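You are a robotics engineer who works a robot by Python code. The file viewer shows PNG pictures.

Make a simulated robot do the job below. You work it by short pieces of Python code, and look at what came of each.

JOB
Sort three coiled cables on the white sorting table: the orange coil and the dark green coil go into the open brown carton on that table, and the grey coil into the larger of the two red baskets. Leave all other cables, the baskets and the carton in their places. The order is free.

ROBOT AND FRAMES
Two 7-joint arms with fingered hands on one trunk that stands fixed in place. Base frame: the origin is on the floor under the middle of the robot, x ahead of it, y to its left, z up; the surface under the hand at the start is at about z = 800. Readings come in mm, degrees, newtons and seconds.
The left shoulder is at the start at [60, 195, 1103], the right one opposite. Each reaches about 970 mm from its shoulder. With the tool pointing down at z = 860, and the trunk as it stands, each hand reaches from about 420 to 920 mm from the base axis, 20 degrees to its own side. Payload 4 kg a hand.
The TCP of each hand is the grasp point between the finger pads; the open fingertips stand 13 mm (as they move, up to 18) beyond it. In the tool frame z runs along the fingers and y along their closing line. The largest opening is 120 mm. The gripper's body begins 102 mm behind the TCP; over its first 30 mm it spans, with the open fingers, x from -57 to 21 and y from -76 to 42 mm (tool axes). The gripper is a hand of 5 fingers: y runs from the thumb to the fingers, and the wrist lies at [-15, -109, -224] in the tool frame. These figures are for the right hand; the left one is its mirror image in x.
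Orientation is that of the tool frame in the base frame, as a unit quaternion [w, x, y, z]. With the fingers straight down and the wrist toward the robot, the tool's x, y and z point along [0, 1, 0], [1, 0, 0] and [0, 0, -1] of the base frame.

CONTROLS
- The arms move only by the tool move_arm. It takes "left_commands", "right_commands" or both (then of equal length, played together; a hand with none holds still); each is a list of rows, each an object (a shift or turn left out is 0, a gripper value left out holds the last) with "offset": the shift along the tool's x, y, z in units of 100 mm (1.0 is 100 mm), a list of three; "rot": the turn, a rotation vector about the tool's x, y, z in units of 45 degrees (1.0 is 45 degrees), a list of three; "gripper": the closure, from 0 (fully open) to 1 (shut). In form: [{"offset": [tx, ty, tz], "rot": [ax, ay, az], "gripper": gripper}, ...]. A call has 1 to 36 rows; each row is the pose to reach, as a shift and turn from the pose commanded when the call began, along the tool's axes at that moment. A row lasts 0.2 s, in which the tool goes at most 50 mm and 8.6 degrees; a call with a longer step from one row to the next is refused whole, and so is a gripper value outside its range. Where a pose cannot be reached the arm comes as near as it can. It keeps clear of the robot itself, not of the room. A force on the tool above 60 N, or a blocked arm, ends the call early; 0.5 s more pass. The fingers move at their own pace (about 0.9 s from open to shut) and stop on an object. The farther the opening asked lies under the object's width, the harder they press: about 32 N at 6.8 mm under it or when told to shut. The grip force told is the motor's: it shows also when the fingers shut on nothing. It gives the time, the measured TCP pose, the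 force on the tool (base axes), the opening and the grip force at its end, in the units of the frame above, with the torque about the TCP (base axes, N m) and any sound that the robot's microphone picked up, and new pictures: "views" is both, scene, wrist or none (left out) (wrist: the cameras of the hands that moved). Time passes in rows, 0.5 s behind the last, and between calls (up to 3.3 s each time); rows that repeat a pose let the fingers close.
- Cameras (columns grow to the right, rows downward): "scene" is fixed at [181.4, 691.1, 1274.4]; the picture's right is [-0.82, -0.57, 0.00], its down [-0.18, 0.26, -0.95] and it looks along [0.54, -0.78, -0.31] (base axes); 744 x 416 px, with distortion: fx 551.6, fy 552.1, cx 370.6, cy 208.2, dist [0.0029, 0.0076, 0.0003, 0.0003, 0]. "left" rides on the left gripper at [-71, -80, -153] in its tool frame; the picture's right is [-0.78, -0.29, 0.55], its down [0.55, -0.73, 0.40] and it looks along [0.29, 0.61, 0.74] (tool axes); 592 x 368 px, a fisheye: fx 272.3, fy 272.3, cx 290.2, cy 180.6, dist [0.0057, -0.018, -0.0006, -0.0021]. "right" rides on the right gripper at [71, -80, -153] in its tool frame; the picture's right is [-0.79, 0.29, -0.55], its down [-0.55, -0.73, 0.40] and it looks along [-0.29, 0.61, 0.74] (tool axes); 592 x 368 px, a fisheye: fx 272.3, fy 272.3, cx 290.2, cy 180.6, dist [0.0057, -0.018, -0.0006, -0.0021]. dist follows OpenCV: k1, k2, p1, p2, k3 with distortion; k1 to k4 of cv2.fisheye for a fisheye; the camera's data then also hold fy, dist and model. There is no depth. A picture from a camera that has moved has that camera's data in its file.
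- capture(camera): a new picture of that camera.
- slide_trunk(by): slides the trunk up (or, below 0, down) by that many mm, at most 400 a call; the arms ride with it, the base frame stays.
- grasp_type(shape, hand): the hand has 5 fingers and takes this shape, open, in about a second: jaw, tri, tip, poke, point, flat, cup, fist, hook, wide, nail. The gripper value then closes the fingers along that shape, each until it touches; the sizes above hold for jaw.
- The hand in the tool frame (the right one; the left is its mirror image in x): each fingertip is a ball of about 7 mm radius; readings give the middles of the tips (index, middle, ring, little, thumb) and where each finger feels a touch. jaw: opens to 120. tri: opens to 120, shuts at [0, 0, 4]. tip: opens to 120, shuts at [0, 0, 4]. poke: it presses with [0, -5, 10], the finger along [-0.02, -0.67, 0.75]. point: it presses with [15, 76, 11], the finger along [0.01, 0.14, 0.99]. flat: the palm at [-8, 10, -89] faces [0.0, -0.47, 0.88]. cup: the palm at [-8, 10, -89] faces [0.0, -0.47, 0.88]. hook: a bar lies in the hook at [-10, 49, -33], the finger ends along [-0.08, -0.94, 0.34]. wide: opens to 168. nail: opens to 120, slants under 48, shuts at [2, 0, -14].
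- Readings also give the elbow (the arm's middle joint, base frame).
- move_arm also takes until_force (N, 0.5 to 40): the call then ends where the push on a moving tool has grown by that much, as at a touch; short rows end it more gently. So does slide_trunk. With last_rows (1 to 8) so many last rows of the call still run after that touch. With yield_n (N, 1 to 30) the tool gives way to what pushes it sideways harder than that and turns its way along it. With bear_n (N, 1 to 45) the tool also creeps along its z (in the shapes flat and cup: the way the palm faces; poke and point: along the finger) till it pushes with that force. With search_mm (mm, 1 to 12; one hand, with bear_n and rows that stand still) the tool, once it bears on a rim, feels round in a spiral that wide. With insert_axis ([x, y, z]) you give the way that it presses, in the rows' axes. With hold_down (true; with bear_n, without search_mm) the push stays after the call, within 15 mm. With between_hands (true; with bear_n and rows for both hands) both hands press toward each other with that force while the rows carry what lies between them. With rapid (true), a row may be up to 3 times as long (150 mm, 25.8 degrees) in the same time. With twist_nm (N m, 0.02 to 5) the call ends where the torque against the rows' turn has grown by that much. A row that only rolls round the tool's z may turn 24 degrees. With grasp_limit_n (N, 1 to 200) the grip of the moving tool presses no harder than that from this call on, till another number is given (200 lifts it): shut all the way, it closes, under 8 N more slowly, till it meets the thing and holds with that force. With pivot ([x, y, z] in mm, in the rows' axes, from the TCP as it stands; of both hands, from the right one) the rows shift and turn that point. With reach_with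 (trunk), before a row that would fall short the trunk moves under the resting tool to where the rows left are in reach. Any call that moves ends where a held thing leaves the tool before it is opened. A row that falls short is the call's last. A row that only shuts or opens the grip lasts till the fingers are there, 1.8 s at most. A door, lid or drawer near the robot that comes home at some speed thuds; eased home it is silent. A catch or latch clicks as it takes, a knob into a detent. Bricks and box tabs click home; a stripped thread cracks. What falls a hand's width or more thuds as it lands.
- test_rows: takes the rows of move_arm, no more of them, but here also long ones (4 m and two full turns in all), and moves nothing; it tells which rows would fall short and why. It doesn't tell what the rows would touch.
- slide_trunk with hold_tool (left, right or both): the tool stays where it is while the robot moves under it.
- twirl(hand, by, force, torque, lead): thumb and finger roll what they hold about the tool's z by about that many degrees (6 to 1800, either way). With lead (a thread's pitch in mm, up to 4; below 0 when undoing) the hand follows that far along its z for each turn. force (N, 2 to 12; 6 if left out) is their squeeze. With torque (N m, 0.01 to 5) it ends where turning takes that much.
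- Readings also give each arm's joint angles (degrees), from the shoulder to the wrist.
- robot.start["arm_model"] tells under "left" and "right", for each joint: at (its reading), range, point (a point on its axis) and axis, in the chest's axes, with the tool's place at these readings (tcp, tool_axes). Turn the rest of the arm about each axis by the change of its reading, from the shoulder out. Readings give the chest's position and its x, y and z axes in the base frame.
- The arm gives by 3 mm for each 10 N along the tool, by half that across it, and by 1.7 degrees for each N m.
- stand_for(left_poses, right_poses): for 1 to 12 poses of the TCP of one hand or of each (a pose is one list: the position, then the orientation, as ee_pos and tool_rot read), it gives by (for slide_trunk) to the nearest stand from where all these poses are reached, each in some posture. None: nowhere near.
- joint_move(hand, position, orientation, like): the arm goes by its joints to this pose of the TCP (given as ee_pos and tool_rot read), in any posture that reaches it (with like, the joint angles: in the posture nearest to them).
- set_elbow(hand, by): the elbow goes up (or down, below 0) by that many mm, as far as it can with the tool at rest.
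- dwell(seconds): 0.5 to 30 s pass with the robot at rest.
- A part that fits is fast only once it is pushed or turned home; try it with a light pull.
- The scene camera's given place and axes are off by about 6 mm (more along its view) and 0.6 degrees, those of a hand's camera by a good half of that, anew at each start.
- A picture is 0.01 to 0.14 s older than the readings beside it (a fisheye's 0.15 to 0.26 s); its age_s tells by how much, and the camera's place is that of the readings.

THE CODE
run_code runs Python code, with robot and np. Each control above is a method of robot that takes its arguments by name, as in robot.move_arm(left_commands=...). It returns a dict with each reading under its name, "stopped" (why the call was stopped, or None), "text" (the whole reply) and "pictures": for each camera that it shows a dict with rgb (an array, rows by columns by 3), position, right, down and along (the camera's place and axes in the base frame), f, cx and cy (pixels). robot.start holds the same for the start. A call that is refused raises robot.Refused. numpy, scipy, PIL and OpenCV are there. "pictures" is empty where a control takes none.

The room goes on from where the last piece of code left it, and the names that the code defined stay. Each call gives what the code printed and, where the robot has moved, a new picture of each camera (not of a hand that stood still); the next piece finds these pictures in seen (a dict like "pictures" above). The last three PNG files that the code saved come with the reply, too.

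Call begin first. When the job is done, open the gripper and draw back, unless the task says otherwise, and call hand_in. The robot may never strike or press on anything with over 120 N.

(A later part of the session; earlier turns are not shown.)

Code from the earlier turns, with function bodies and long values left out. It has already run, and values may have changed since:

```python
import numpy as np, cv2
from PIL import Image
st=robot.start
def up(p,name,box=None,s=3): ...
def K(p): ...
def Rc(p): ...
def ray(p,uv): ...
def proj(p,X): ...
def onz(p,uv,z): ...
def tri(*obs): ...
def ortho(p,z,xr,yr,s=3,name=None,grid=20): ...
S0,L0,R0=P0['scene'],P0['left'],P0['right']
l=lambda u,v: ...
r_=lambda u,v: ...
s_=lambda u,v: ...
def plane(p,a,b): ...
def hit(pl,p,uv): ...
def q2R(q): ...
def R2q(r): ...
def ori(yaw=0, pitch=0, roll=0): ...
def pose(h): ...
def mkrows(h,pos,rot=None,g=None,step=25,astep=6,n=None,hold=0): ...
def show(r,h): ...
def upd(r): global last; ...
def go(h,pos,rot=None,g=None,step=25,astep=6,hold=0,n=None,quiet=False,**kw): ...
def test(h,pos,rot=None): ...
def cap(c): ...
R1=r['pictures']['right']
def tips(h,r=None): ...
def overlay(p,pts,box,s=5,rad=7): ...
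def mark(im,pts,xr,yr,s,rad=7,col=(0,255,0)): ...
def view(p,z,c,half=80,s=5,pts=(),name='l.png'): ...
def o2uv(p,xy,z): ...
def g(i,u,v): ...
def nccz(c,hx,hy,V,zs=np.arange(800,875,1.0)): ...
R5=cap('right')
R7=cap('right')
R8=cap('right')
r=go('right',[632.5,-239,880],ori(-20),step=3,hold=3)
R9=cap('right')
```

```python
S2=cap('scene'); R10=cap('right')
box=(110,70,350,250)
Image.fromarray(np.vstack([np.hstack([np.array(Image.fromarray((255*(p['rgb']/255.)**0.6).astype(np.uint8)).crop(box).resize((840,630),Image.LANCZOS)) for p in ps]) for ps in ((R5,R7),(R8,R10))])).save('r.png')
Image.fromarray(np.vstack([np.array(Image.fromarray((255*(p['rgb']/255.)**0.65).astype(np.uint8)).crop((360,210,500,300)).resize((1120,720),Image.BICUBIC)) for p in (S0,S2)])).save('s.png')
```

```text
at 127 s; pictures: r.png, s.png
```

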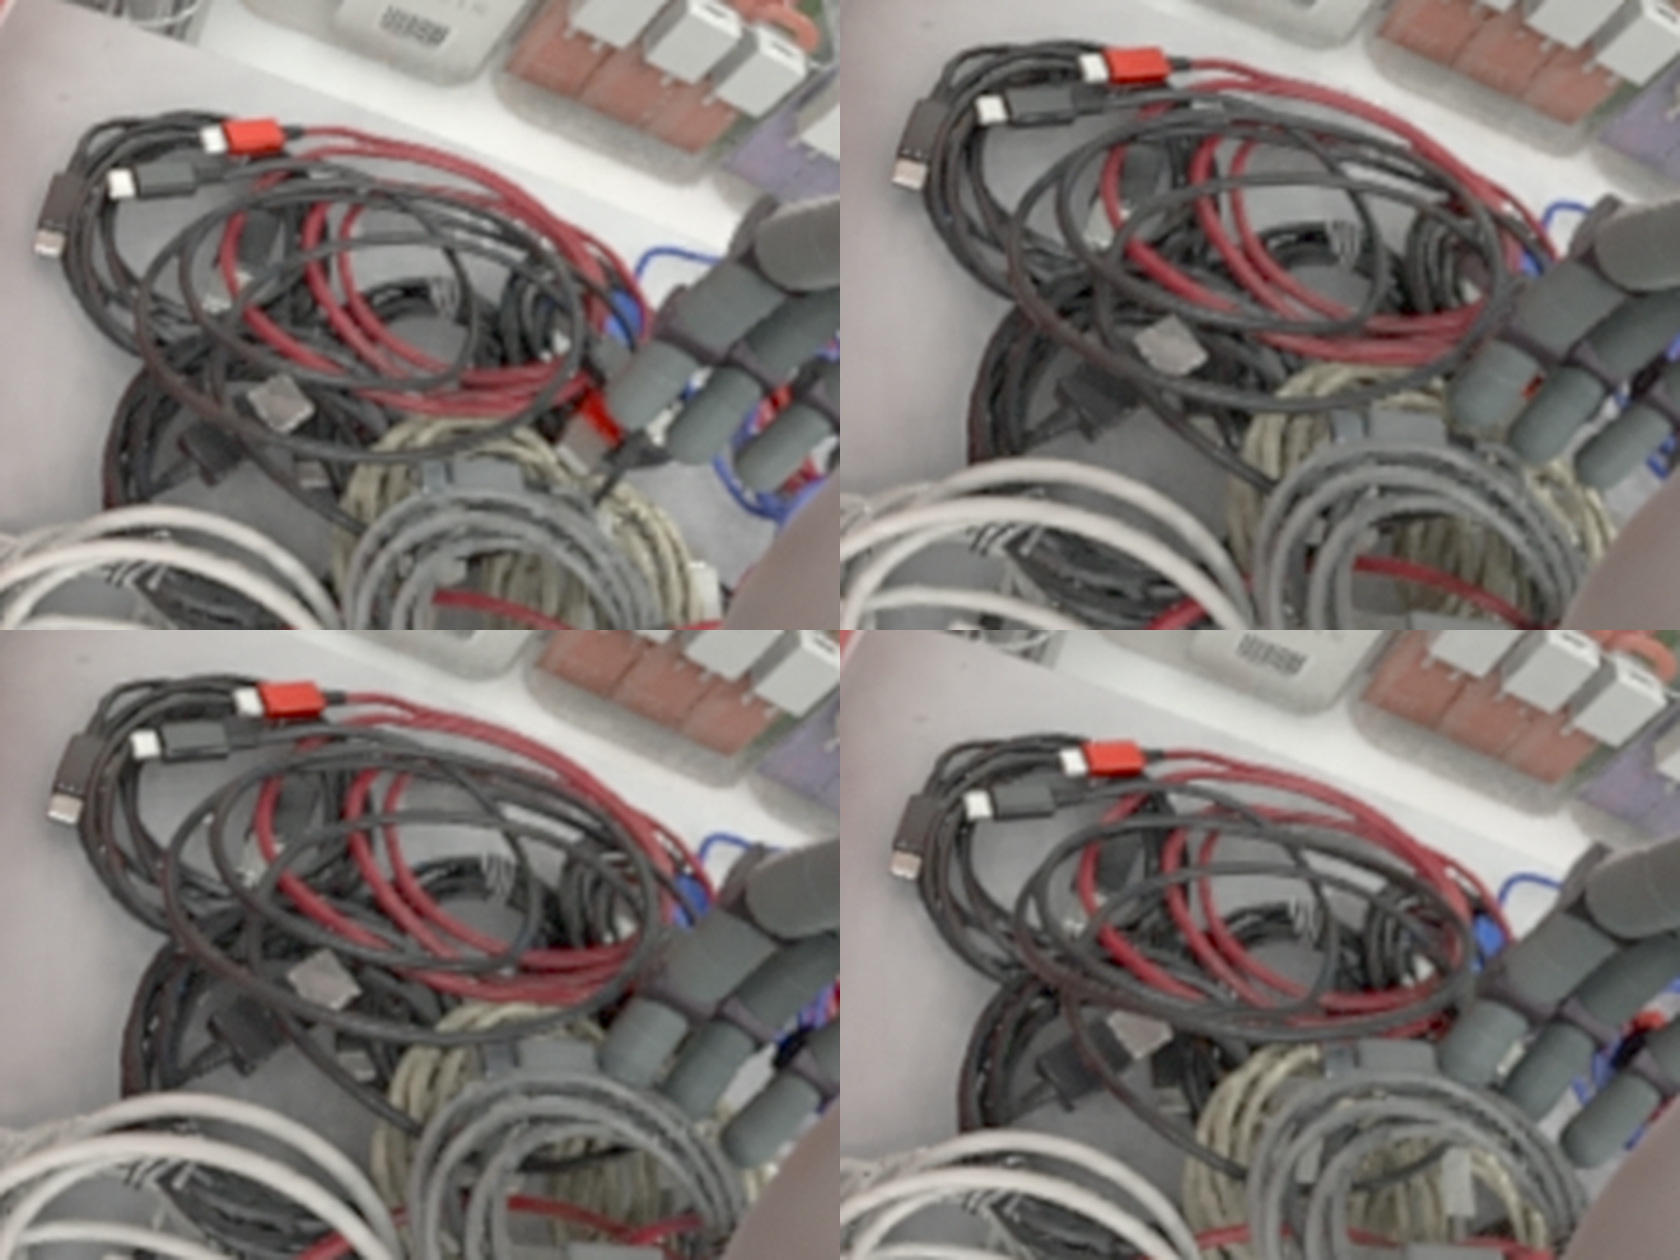

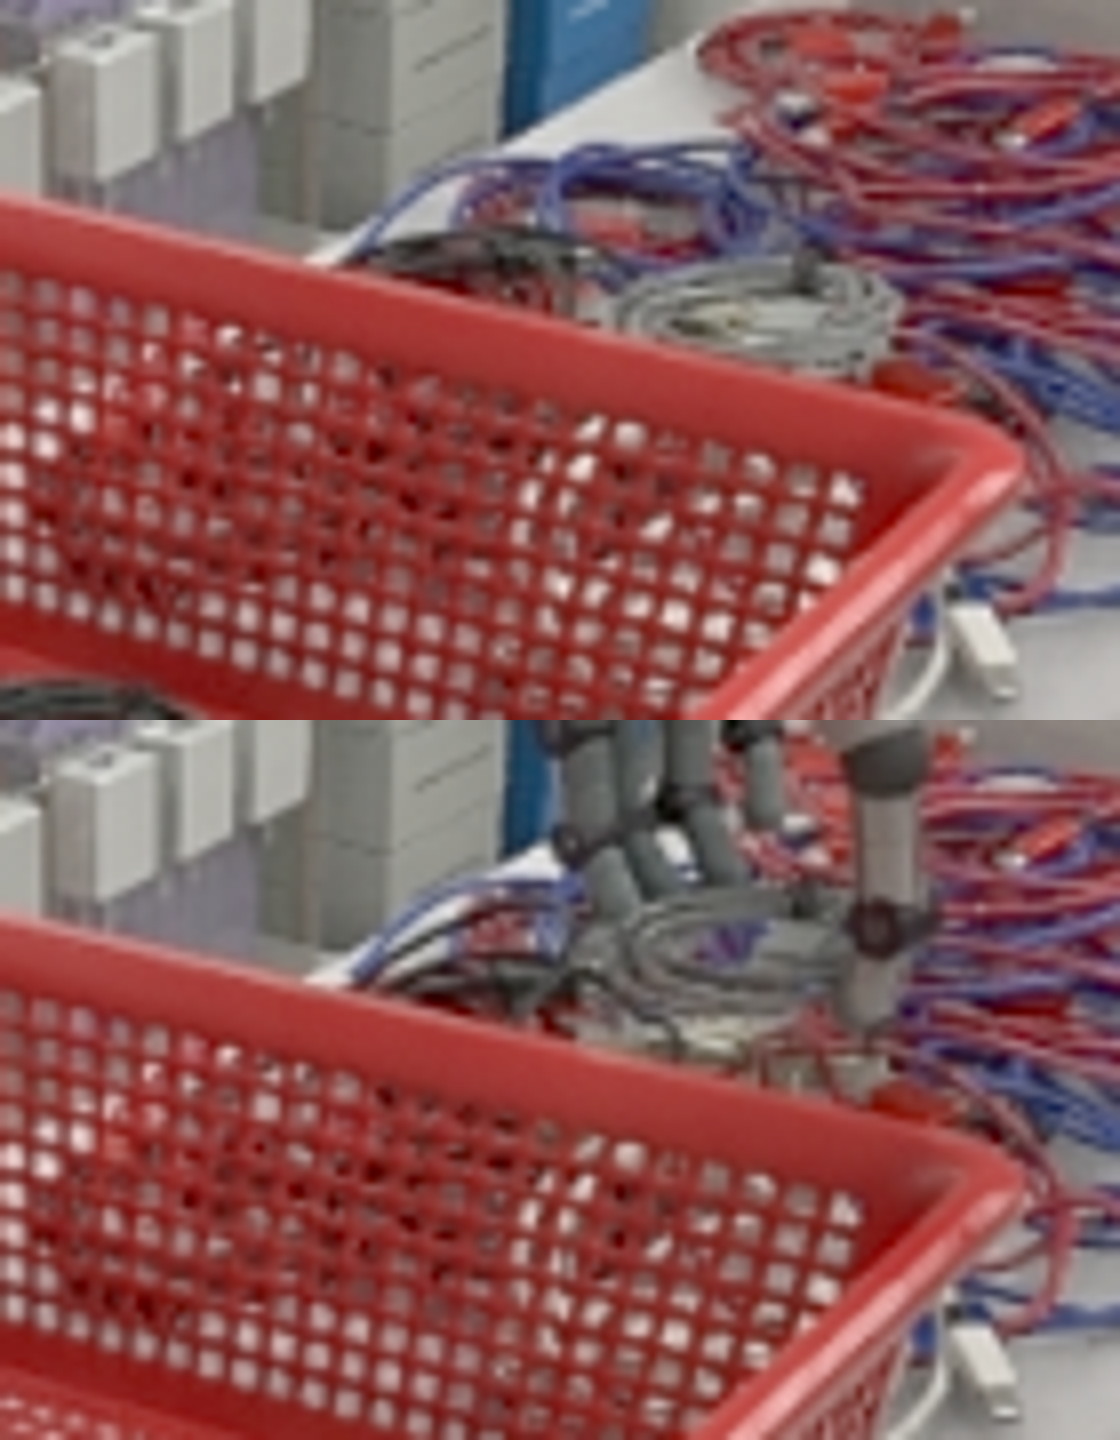

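```python
r=go('right',[632.5,-239,889],ori(-20),step=3,hold=3)
S3=cap('scene'); R11=cap('right')
def gam(p,box,size,gm=0.6): return np.array(Image.fromarray((255*(p['rgb']/255.)**gm).astype(np.uint8)).crop(box).resize(size,Image.BICUBIC))
Image.fromarray(np.hstack([gam(p,(130,100,350,300),(880,800)) for p in (R10,R11)])).save('r.png')
Image.fromarray(np.vstack([gam(p,(395,210,485,265),(1080,660),0.65) for p in (S2,S3)])).save('s.png')
```

```text
right pos [631.0, -239.6, 890.3] q [0.0, 0.82, 0.572, 0.001] F [-0.2, 0.1, -1.1] w 66.5 gf 9.7 stopped None
    right_touch [[4.6, 36.0, 4.8], [-9.1, 36.2, 4.0], [-23.5, 32.6, 1.0], None, [-1.5, -35.0, 0.8]]
at 128 s; pictures: scene, right, r.png, s.png
```

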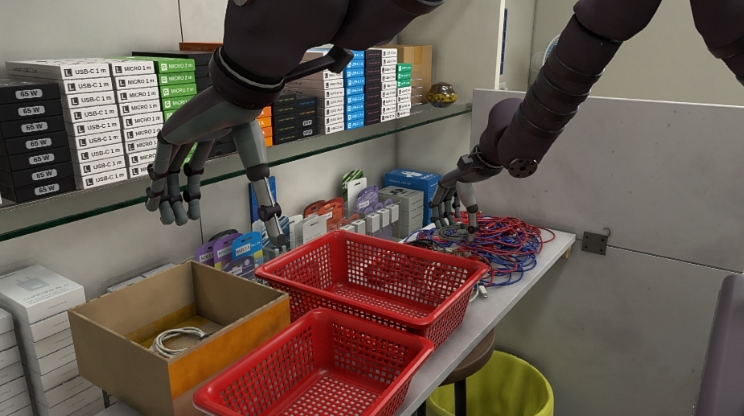

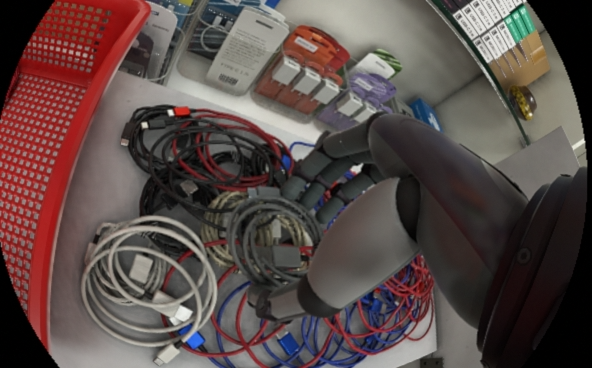

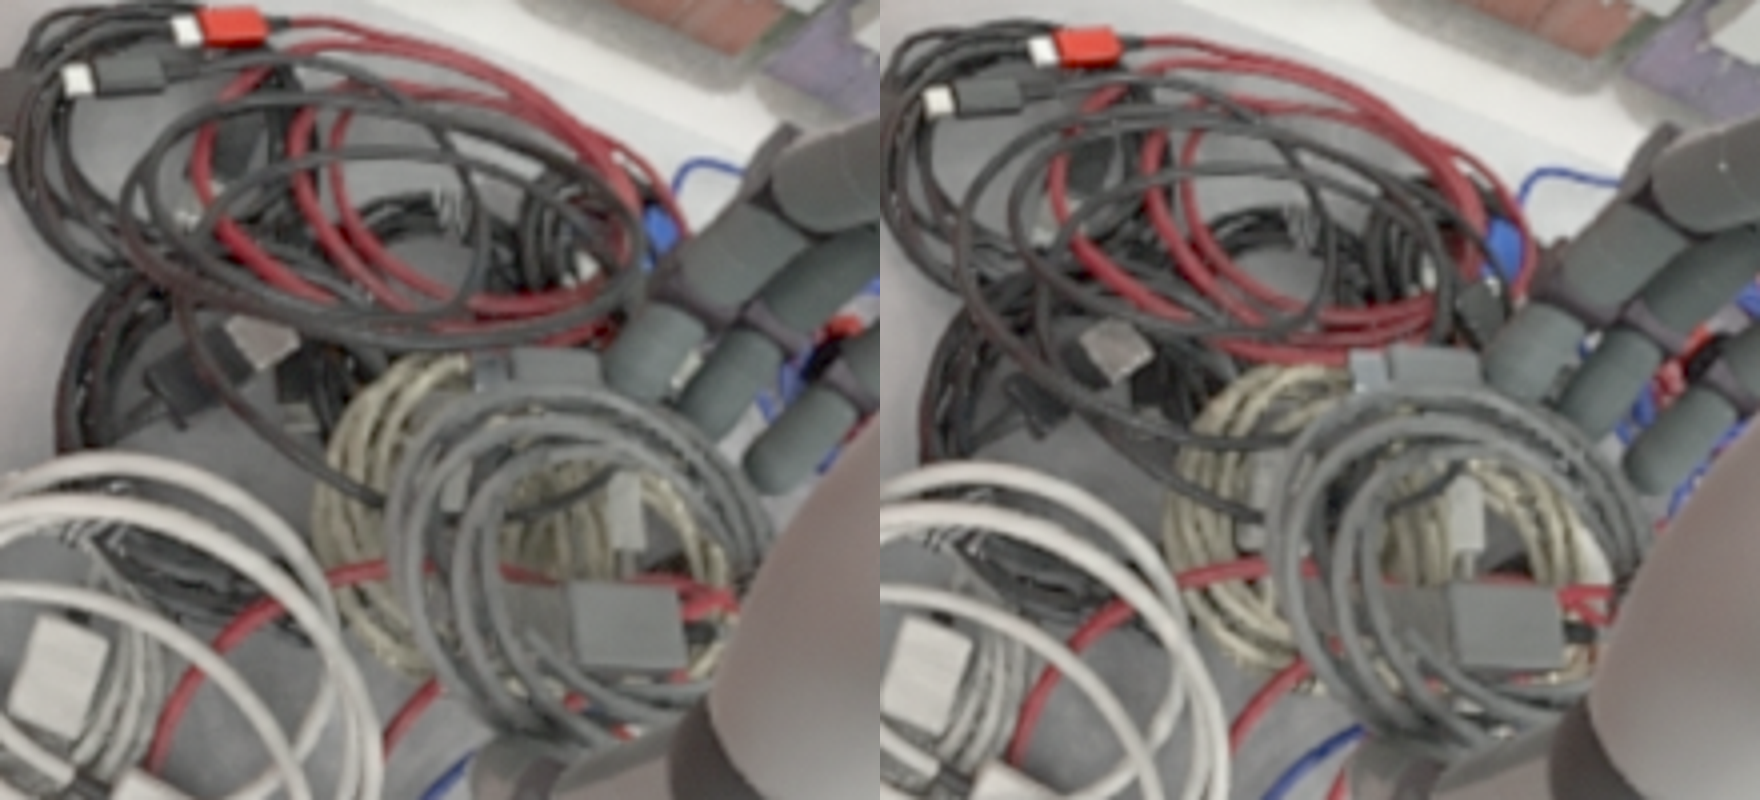

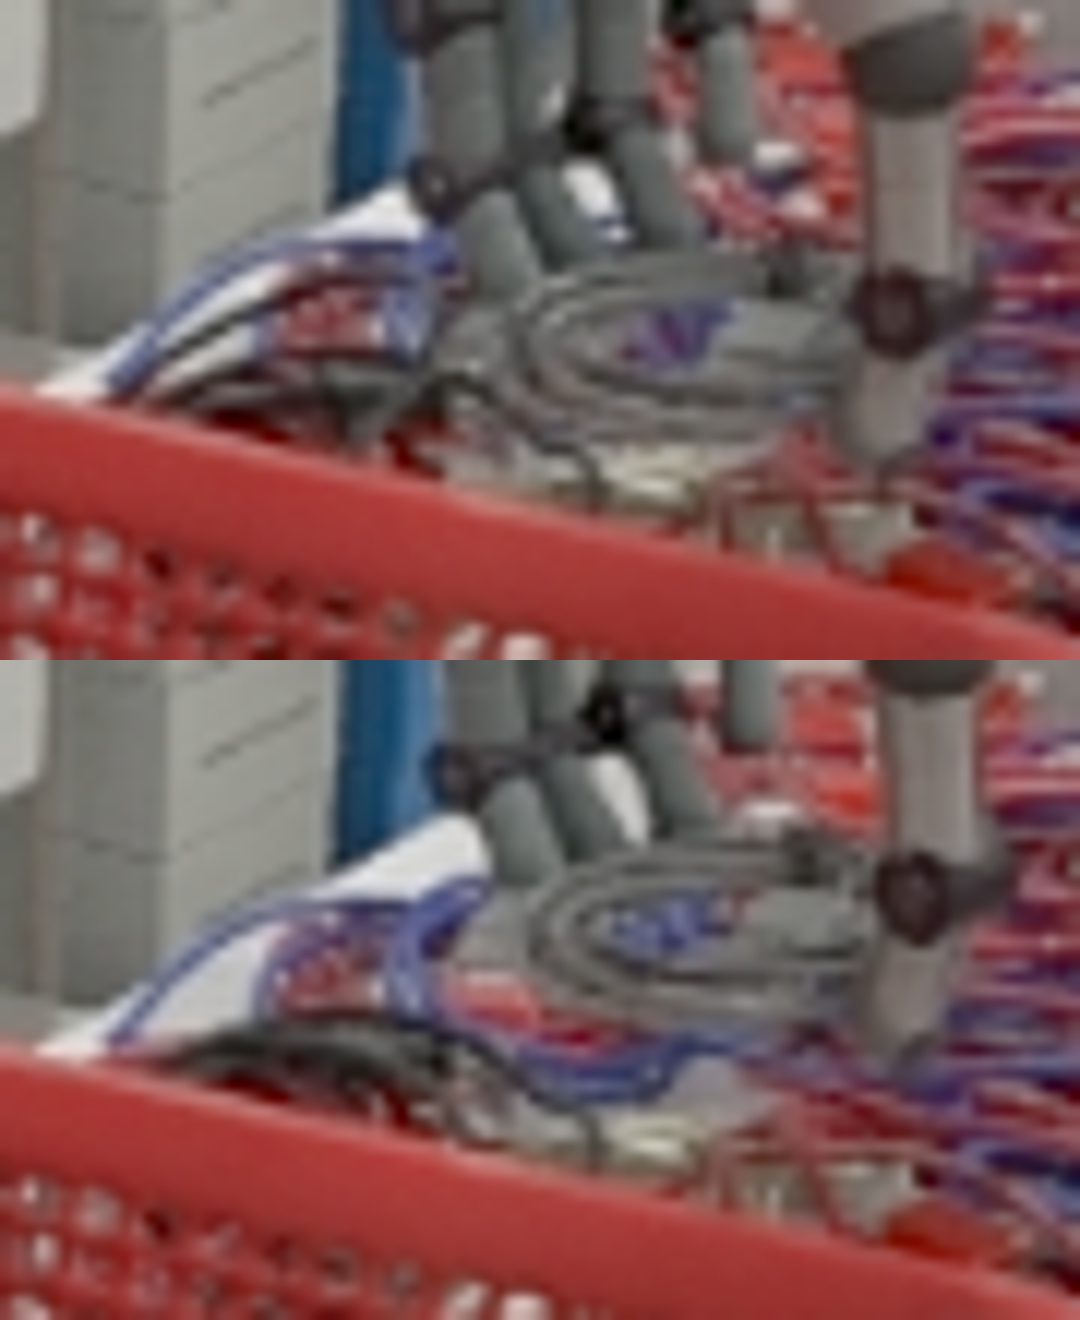

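```python
r=go('right',[632,-239,960],ori(-20),step=10,hold=1)
print(r['right_joint angles'],r['right_elbow'])
r=go('right',[640,-120,960],ori(0),step=15,astep=3)
print(r['right_joint angles'],r['right_elbow'])
test('right',[645,15,960],ori(10))
r=go('right',[645,15,960],ori(10),step=15,astep=3,hold=2)
print(r['right_joint angles'],r['right_elbow'])
test('right',[645,15,818],ori(10))
R12=cap('right')
view(R12,806,(650,15),150,3,tips('right'),'r.png')
```

```text
right pos [632.0, -239.2, 959.5] q [0.001, 0.82, 0.573, -0.004] F [-0.7, -0.6, -0.1] w 66.5 gf 9.2 stopped None
    right_touch [[4.6, 36.7, 5.7], [-9.2, 36.8, 4.1], [-24.3, 32.8, 1.1], None, [-0.8, -35.3, 1.4]]
[-49.7, 41.0, -55.0, 115.8, -32.4, 5.7, 57.4] [244.2, -119.8, 1398.0]
right pos [640.7, -120.6, 963.1] q [0.001, 0.707, 0.707, 0.004] F [-0.2, -0.6, -1.1] w 66.5 gf 10.1 stopped None
    right_touch [[5.1, 35.9, 4.7], [-10.4, 36.4, 4.3], [-23.7, 32.7, 0.9], None, [-1.1, -35.3, 0.8]]
[-50.6, 39.1, -44.2, 115.1, -36.0, 3.4, 49.9] [236.5, -123.4, 1403.1]
every row is in reach
right fingertips at the last pose, as now bent (base frame): [[684.0, 29.0, 953.0], [689.0, 12.0, 953.0], [687.0, -4.0, 958.0], [691.0, -19.0, 973.0], [606.0, 9.0, 955.0]]
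right pos [642.1, 15.2, 959.6] q [-0.002, 0.642, 0.767, -0.001] F [0.6, -0.1, -0.1] w 66.5 gf 9.5 stopped None
    right_touch [[4.6, 36.1, 5.1], [-10.5, 37.1, 4.2], [-24.3, 33.1, 0.6], None, [-0.5, -34.7, 1.3]]
[-51.9, 44.2, -32.8, 107.6, -40.1, 8.3, 54.4] [242.0, -87.4, 1389.6]
every row is in reach
right fingertips at the last pose, as now bent (base frame): [[687.0, 29.0, 812.0], [692.0, 12.0, 812.0], [690.0, -4.0, 817.0], [693.0, -19.0, 832.0], [609.0, 9.0, 813.0]]
at 135 s; pictures: scene, right, r.png
```

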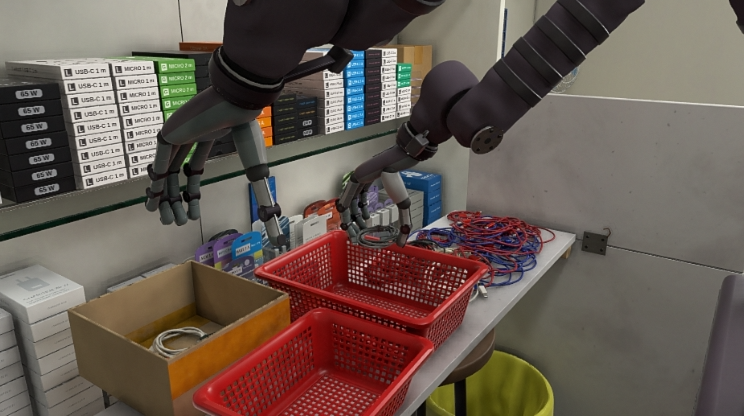

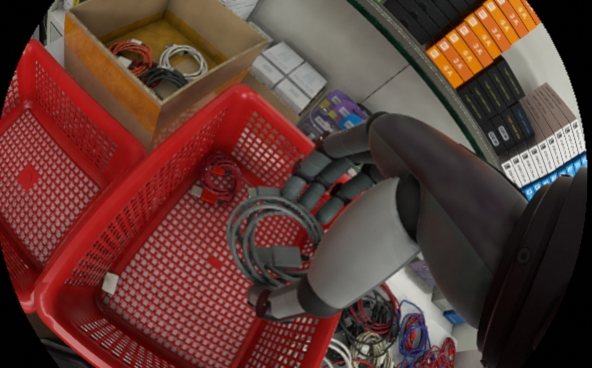

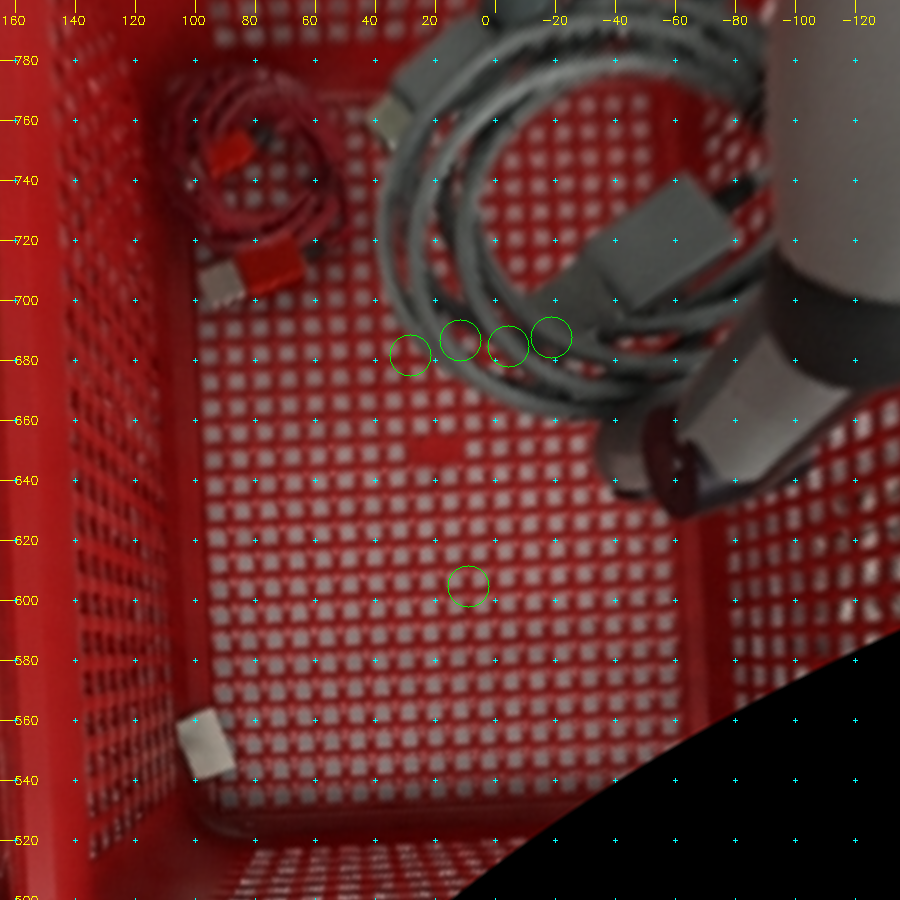

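```python
r=go('right',[645,18,835],ori(10),step=10,until_force=4,hold=1)
if r['stopped'] is None:
    r=go('right',[645,18,815],ori(10),step=1.5,until_force=2)
print(tips('right').round(1))
up(cap('right'),'r.png',(150,110,400,368),4)
```

```text
right pos [647.7, 18.2, 834.3] q [-0.002, 0.642, 0.767, -0.001] F [0.2, -0.1, 0.2] w 66.5 gf 10.3 stopped None
    right_touch [[4.8, 35.8, 4.5], [-10.4, 37.4, 3.7], [-24.1, 33.7, 1.2], None, [-1.1, -34.7, 1.0]]
right pos [646.2, 18.3, 816.2] q [0.001, 0.644, 0.765, 0.002] F [-0.3, 0.3, 1.0] w 66.4 gf 9.4 stopped stopped in row 13 (right hand): the force on the tool changed by as much as was asked; the commanded pose now lies on the row's line, as far along as the tool got
    right_touch [[5.0, 37.2, 6.1], [-10.4, 36.6, 3.5], [-23.8, 33.2, 1.1], None, [-1.2, -34.3, 0.8]]
[[685.8  31.1 811.4]
 [690.6  14.2 811.5]
 [688.6  -1.8 816.4]
 [691.2 -16.1 831.3]
 [608.7  12.1 811.7]]
at 144 s; pictures: scene, right, r.png
```

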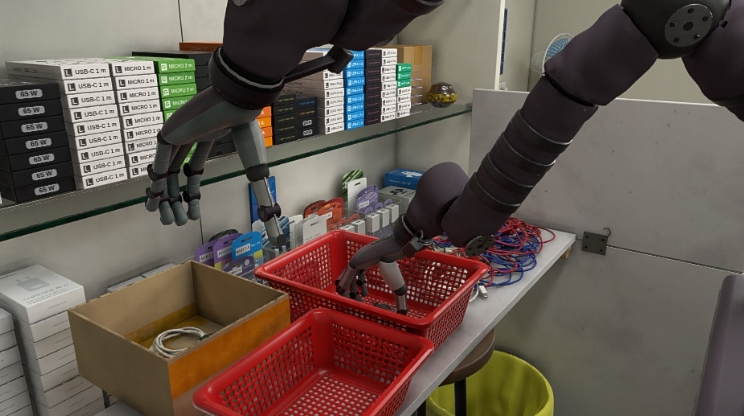

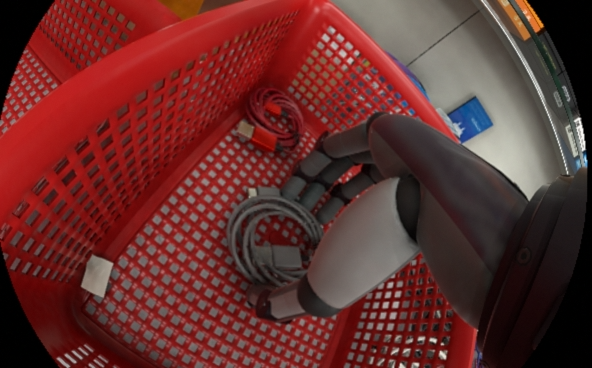

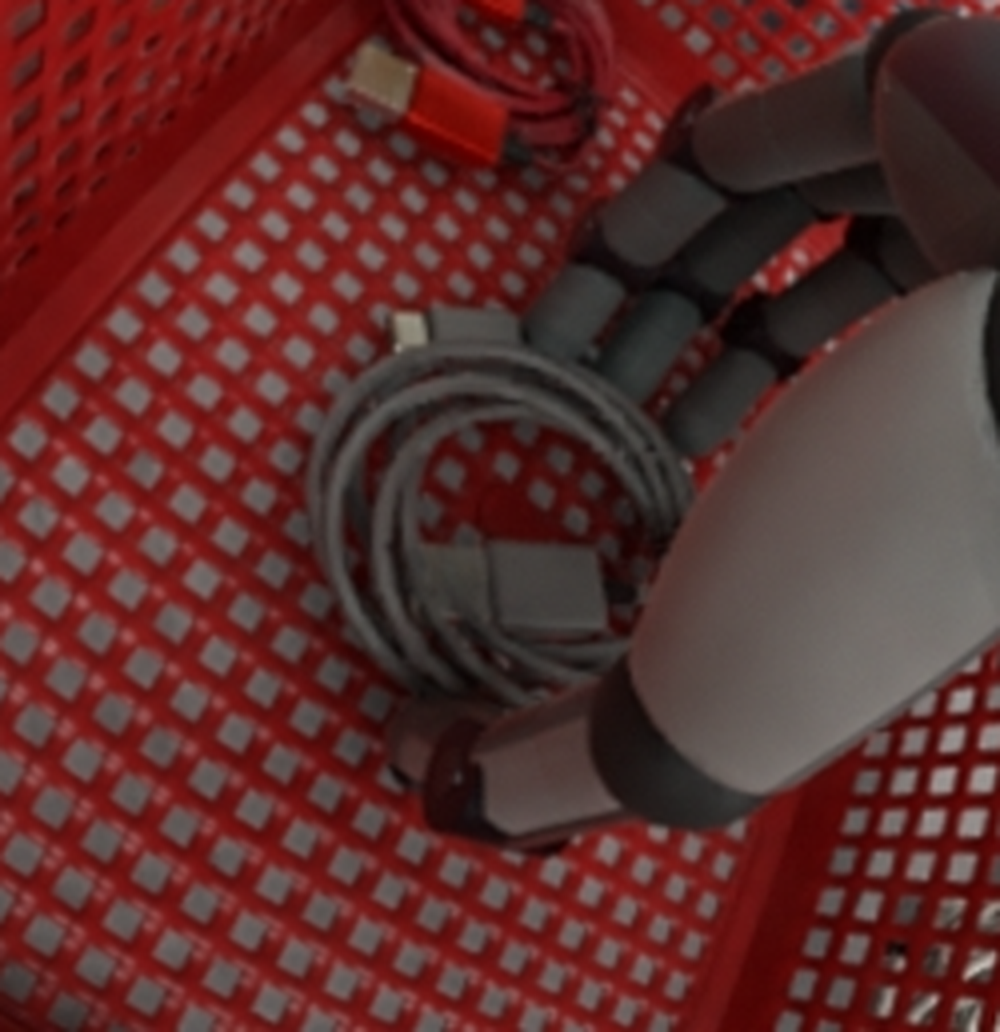

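```python
r=upd(robot.move_arm(right_commands=[{'offset':[0,0,-0.02],'gripper':g} for g in (0.45,0.4,0.33,0.27,0.27,0.27)])); show(r,'right')
r=go('right',[646,18,965],ori(10),step=14,hold=1)
R13=cap('right')
r=go('right',[620,-300,980],ori(0),step=22,g=0,hold=3)
R14=cap('right')
Image.fromarray(np.hstack([ortho(p,825,(490,820),(-420,-90),2.6,None,40) for p in (R1,R14)])).save('r.png')
view(R13,808,(650,15),150,3,(),'l.png')
```

```text
right pos [645.3, 18.2, 817.7] q [0.001, 0.644, 0.765, 0.002] F [0.4, -0.1, 0.5] w 88.7 gf 0.1 stopped None
right pos [644.3, 18.2, 965.1] q [0.001, 0.644, 0.765, 0.001] F [0.0, 0.0, 0.6] w 88.7 gf 0.0 stopped None
right pos [622.2, -301.8, 980.5] q [0.001, 0.706, 0.709, -0.002] F [0.6, -0.1, -0.6] w 120.1 gf 0.1 stopped None
at 154 s; pictures: scene, right, r.png, l.png
```

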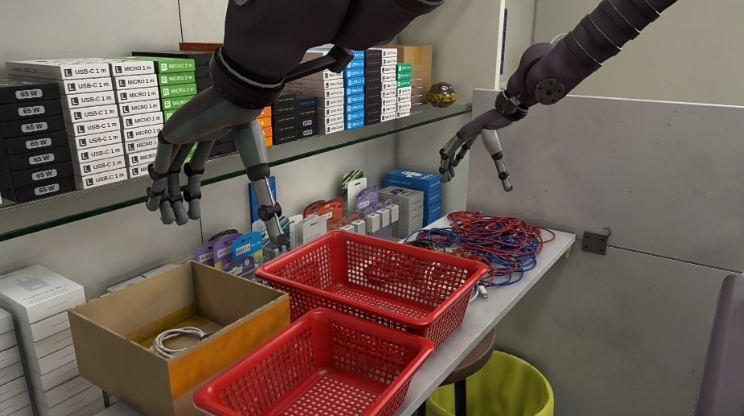

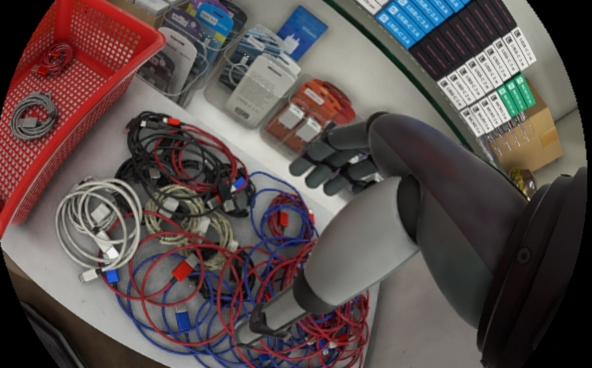

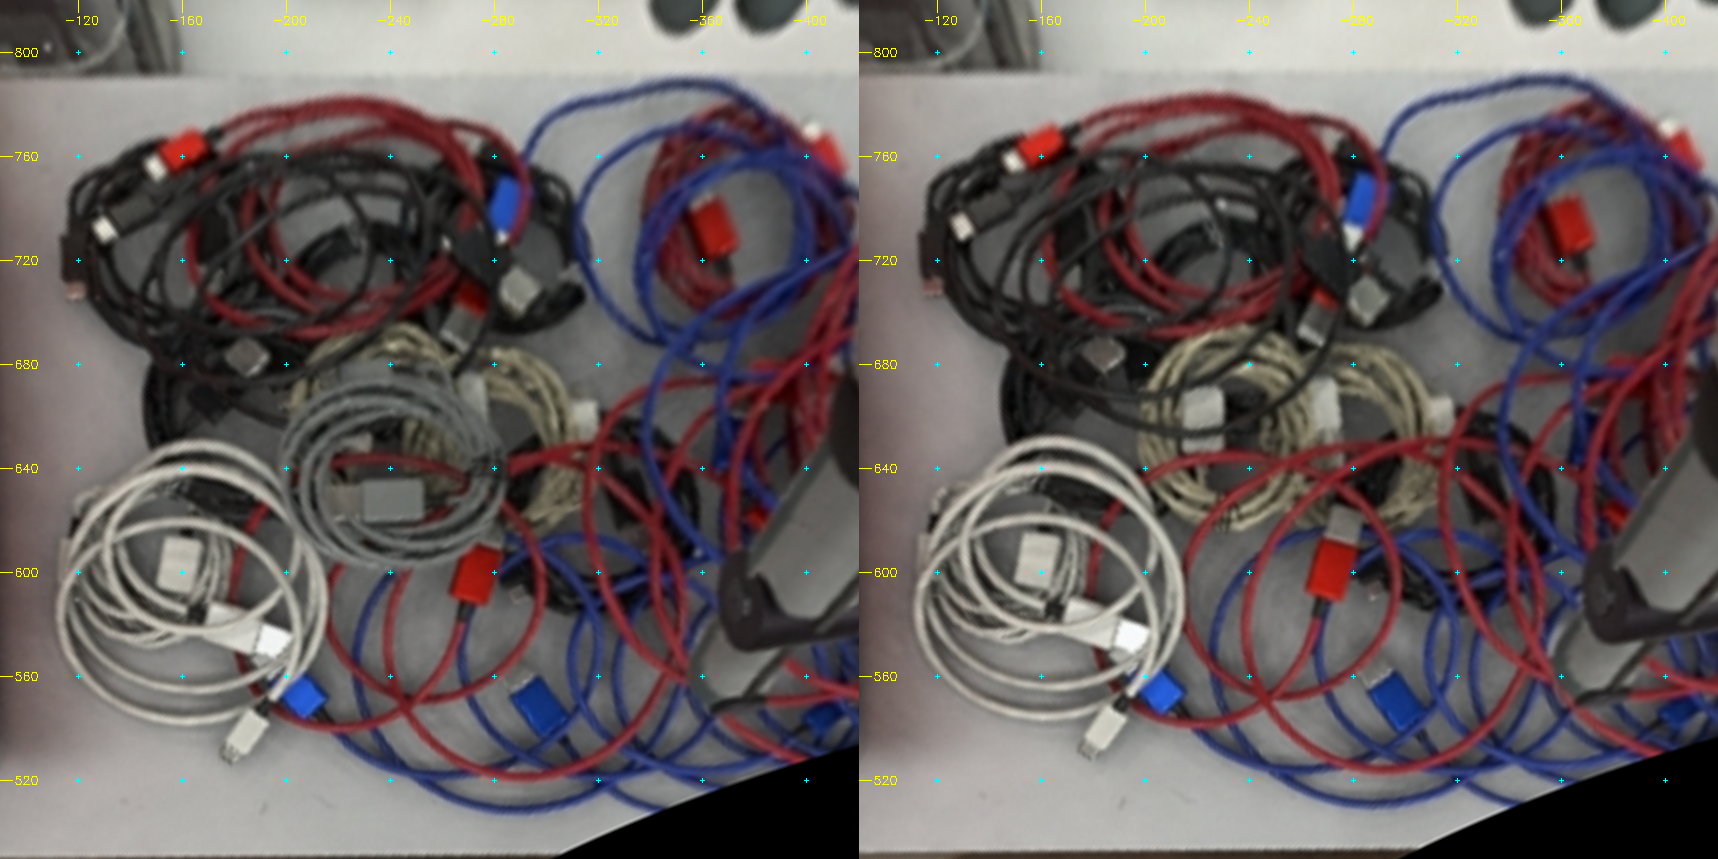

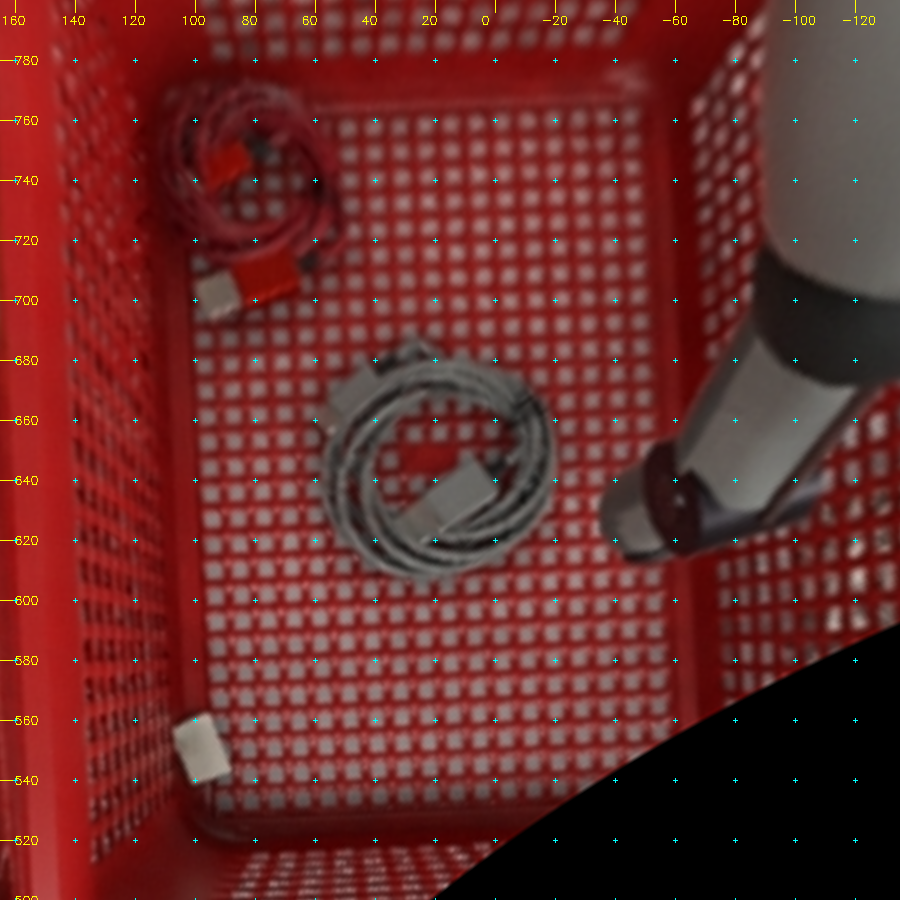

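```python
r=go('right',st['right_ee_pos'],ori(0),step=25,g=0,hold=2)
r=go('left',st['left_ee_pos'],ori(0),step=25,g=0,hold=2)
r=upd(robot.dwell(seconds=2))
Lf,Rf,Sf=cap('left'),cap('right'),cap('scene')
Image.fromarray(np.hstack([gam(p,(270,20,592,368),(805,870),1) for p in (L0,Lf)])).save('l.png')
Image.fromarray(np.hstack([gam(p,(0,40,340,368),(850,820),1) for p in (R0,Rf)])).save('r.png')
Image.fromarray(np.vstack([gam(p,(0,0,744,416),(1116,624),1) for p in (S0,Sf)])).save('s.png')
```

```text
right pos [573.1, -275.4, 1184.4] q [-0.003, 0.706, 0.708, -0.001] F [-0.2, -0.3, 0.6] w 120.1 gf 0.0 stopped None
left pos [619.2, 324.1, 1105.8] q [-0.002, 0.709, 0.706, 0.001] F [-0.2, -0.6, -0.5] w 119.8 gf 0.0 stopped None
at 159 s; pictures: scene, right, left, l.png, r.png, s.png
```

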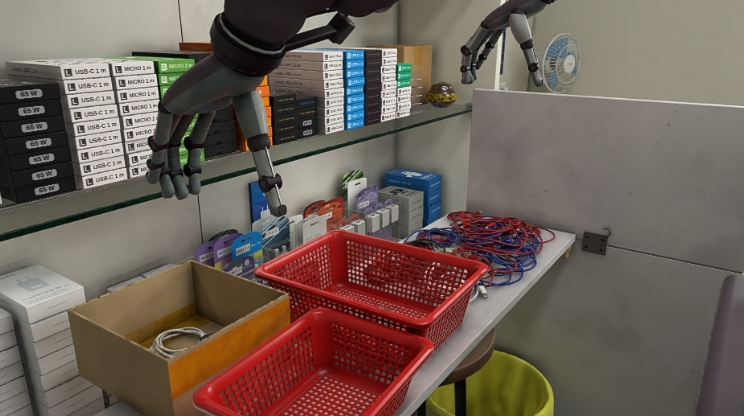

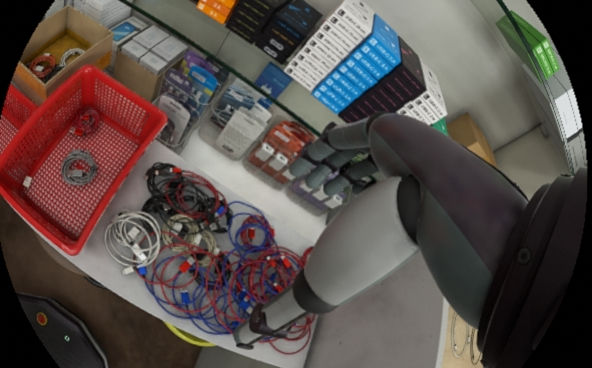

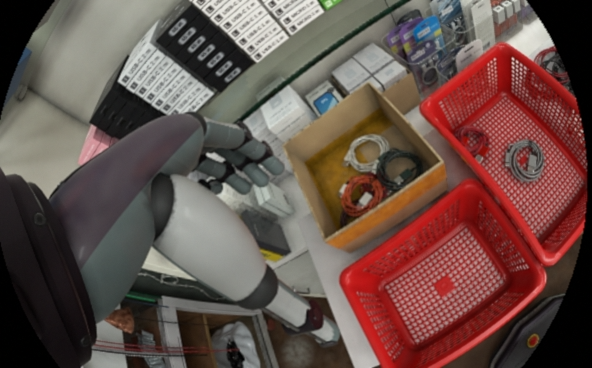

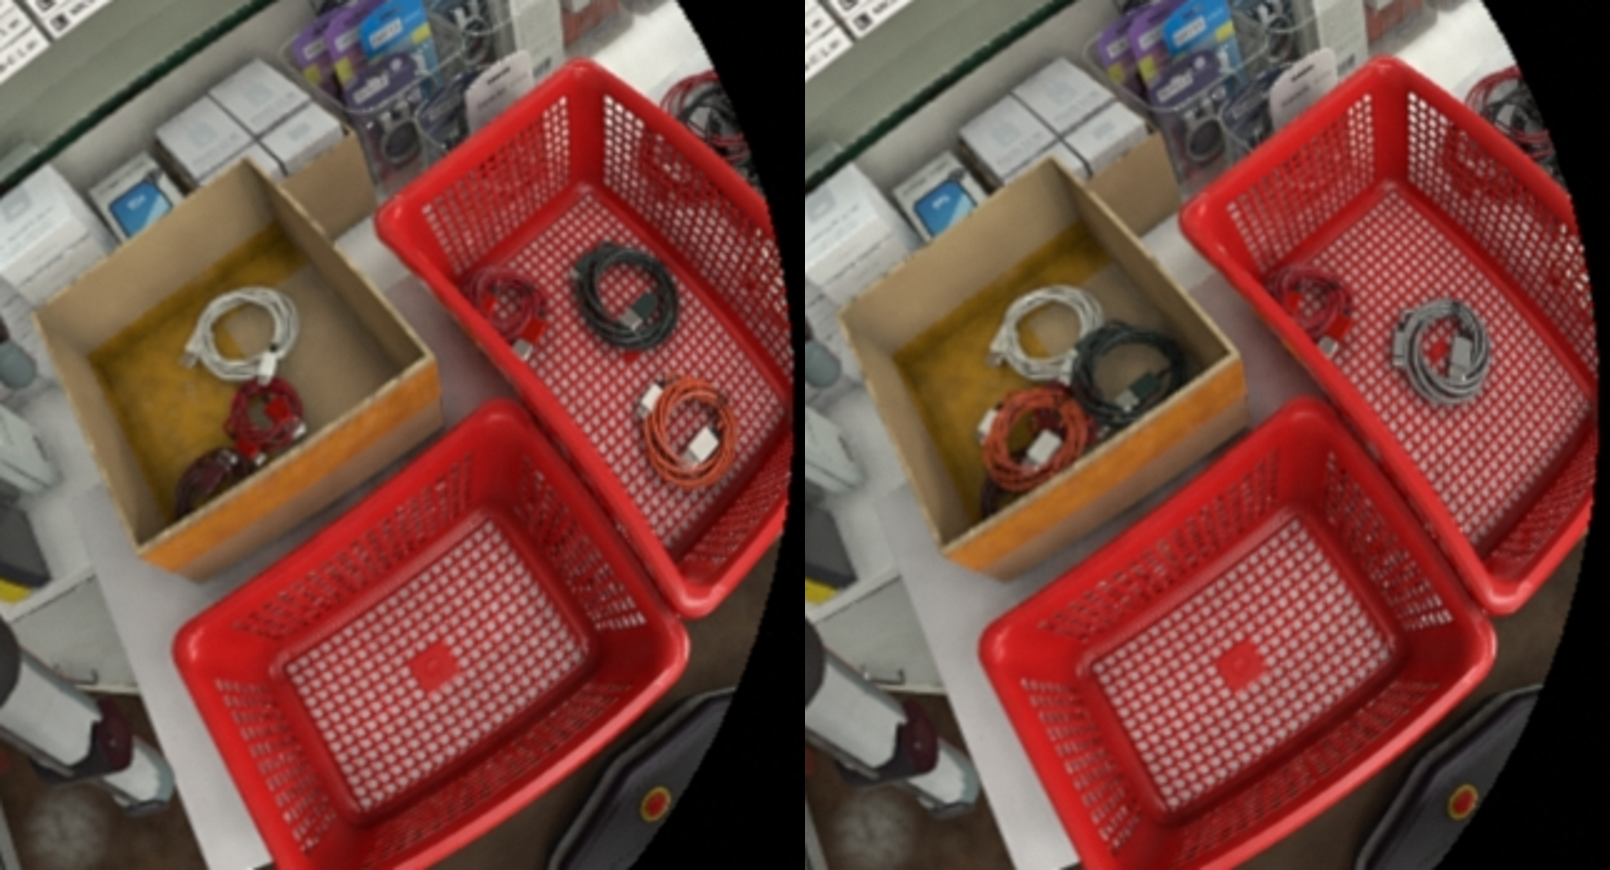

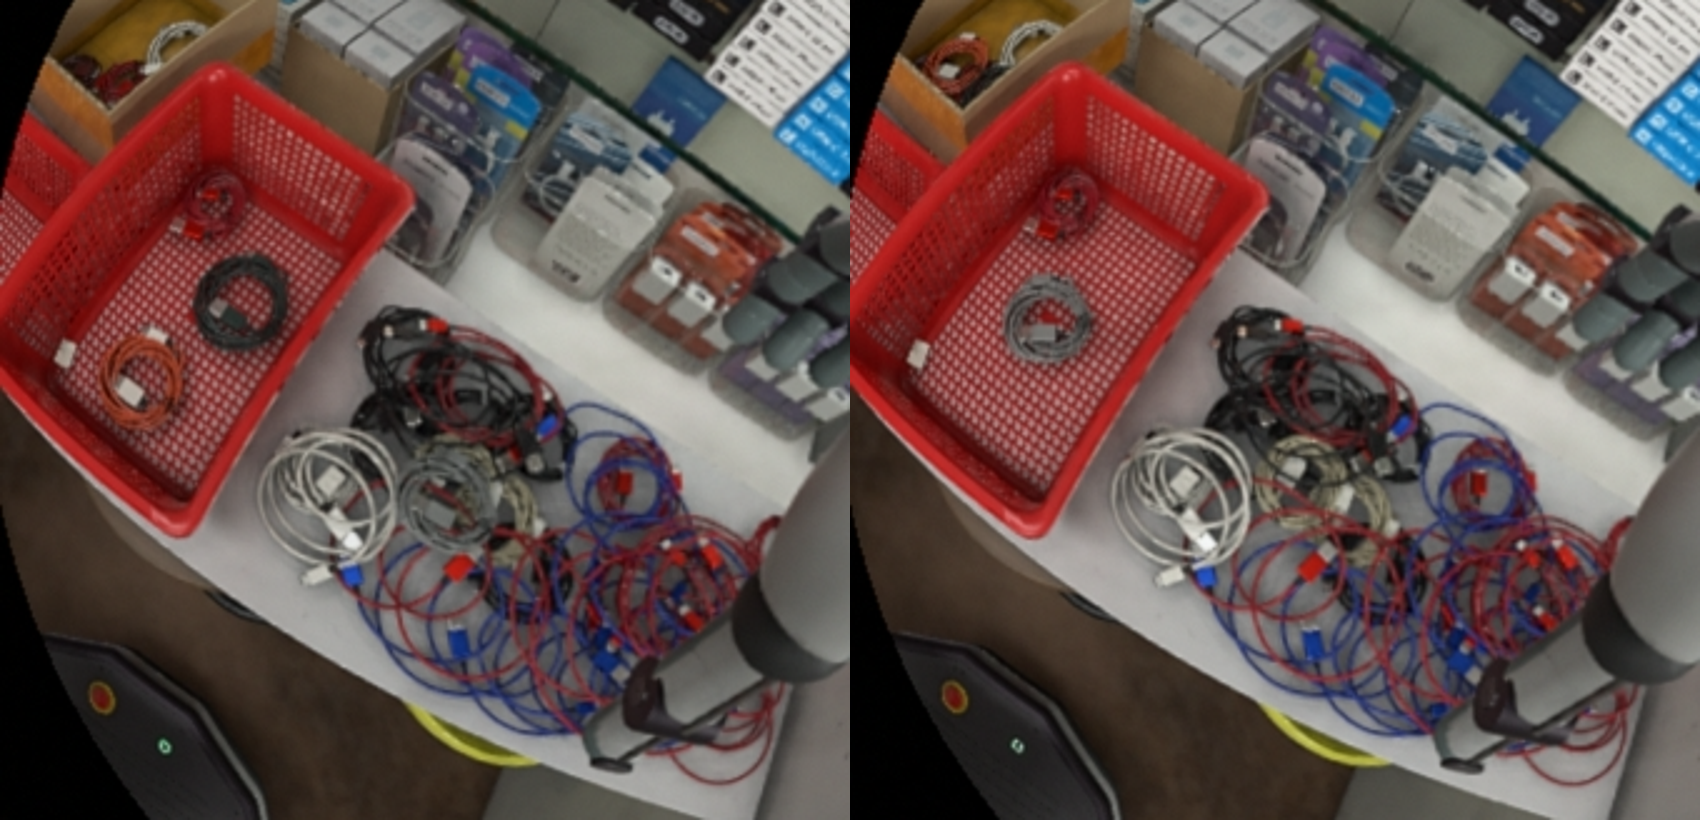

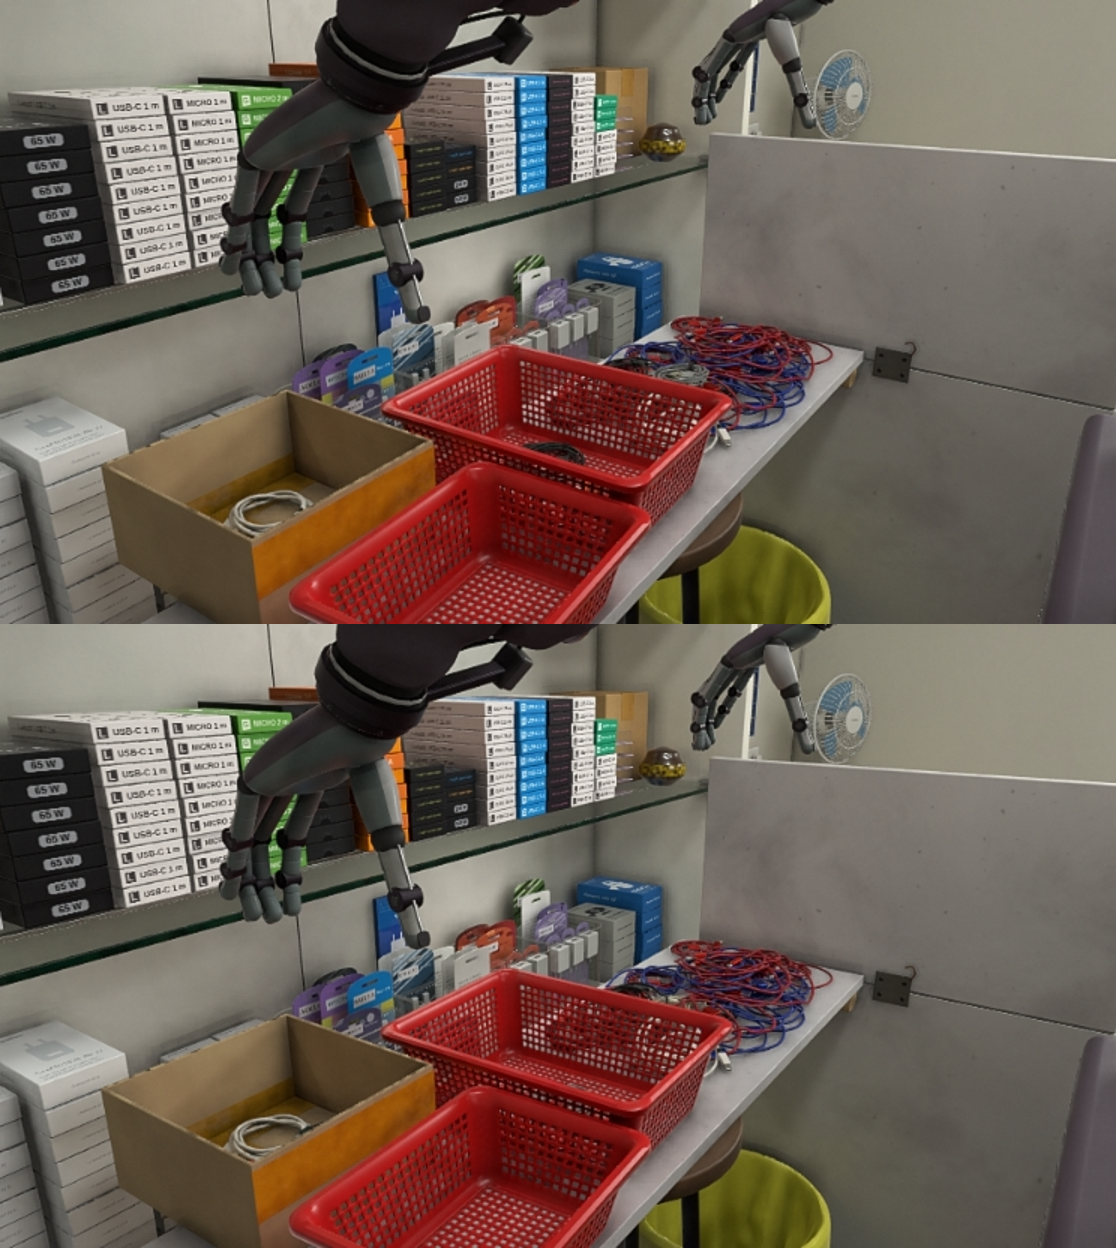

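Request:
hand_in()

```text
Handed in.
```

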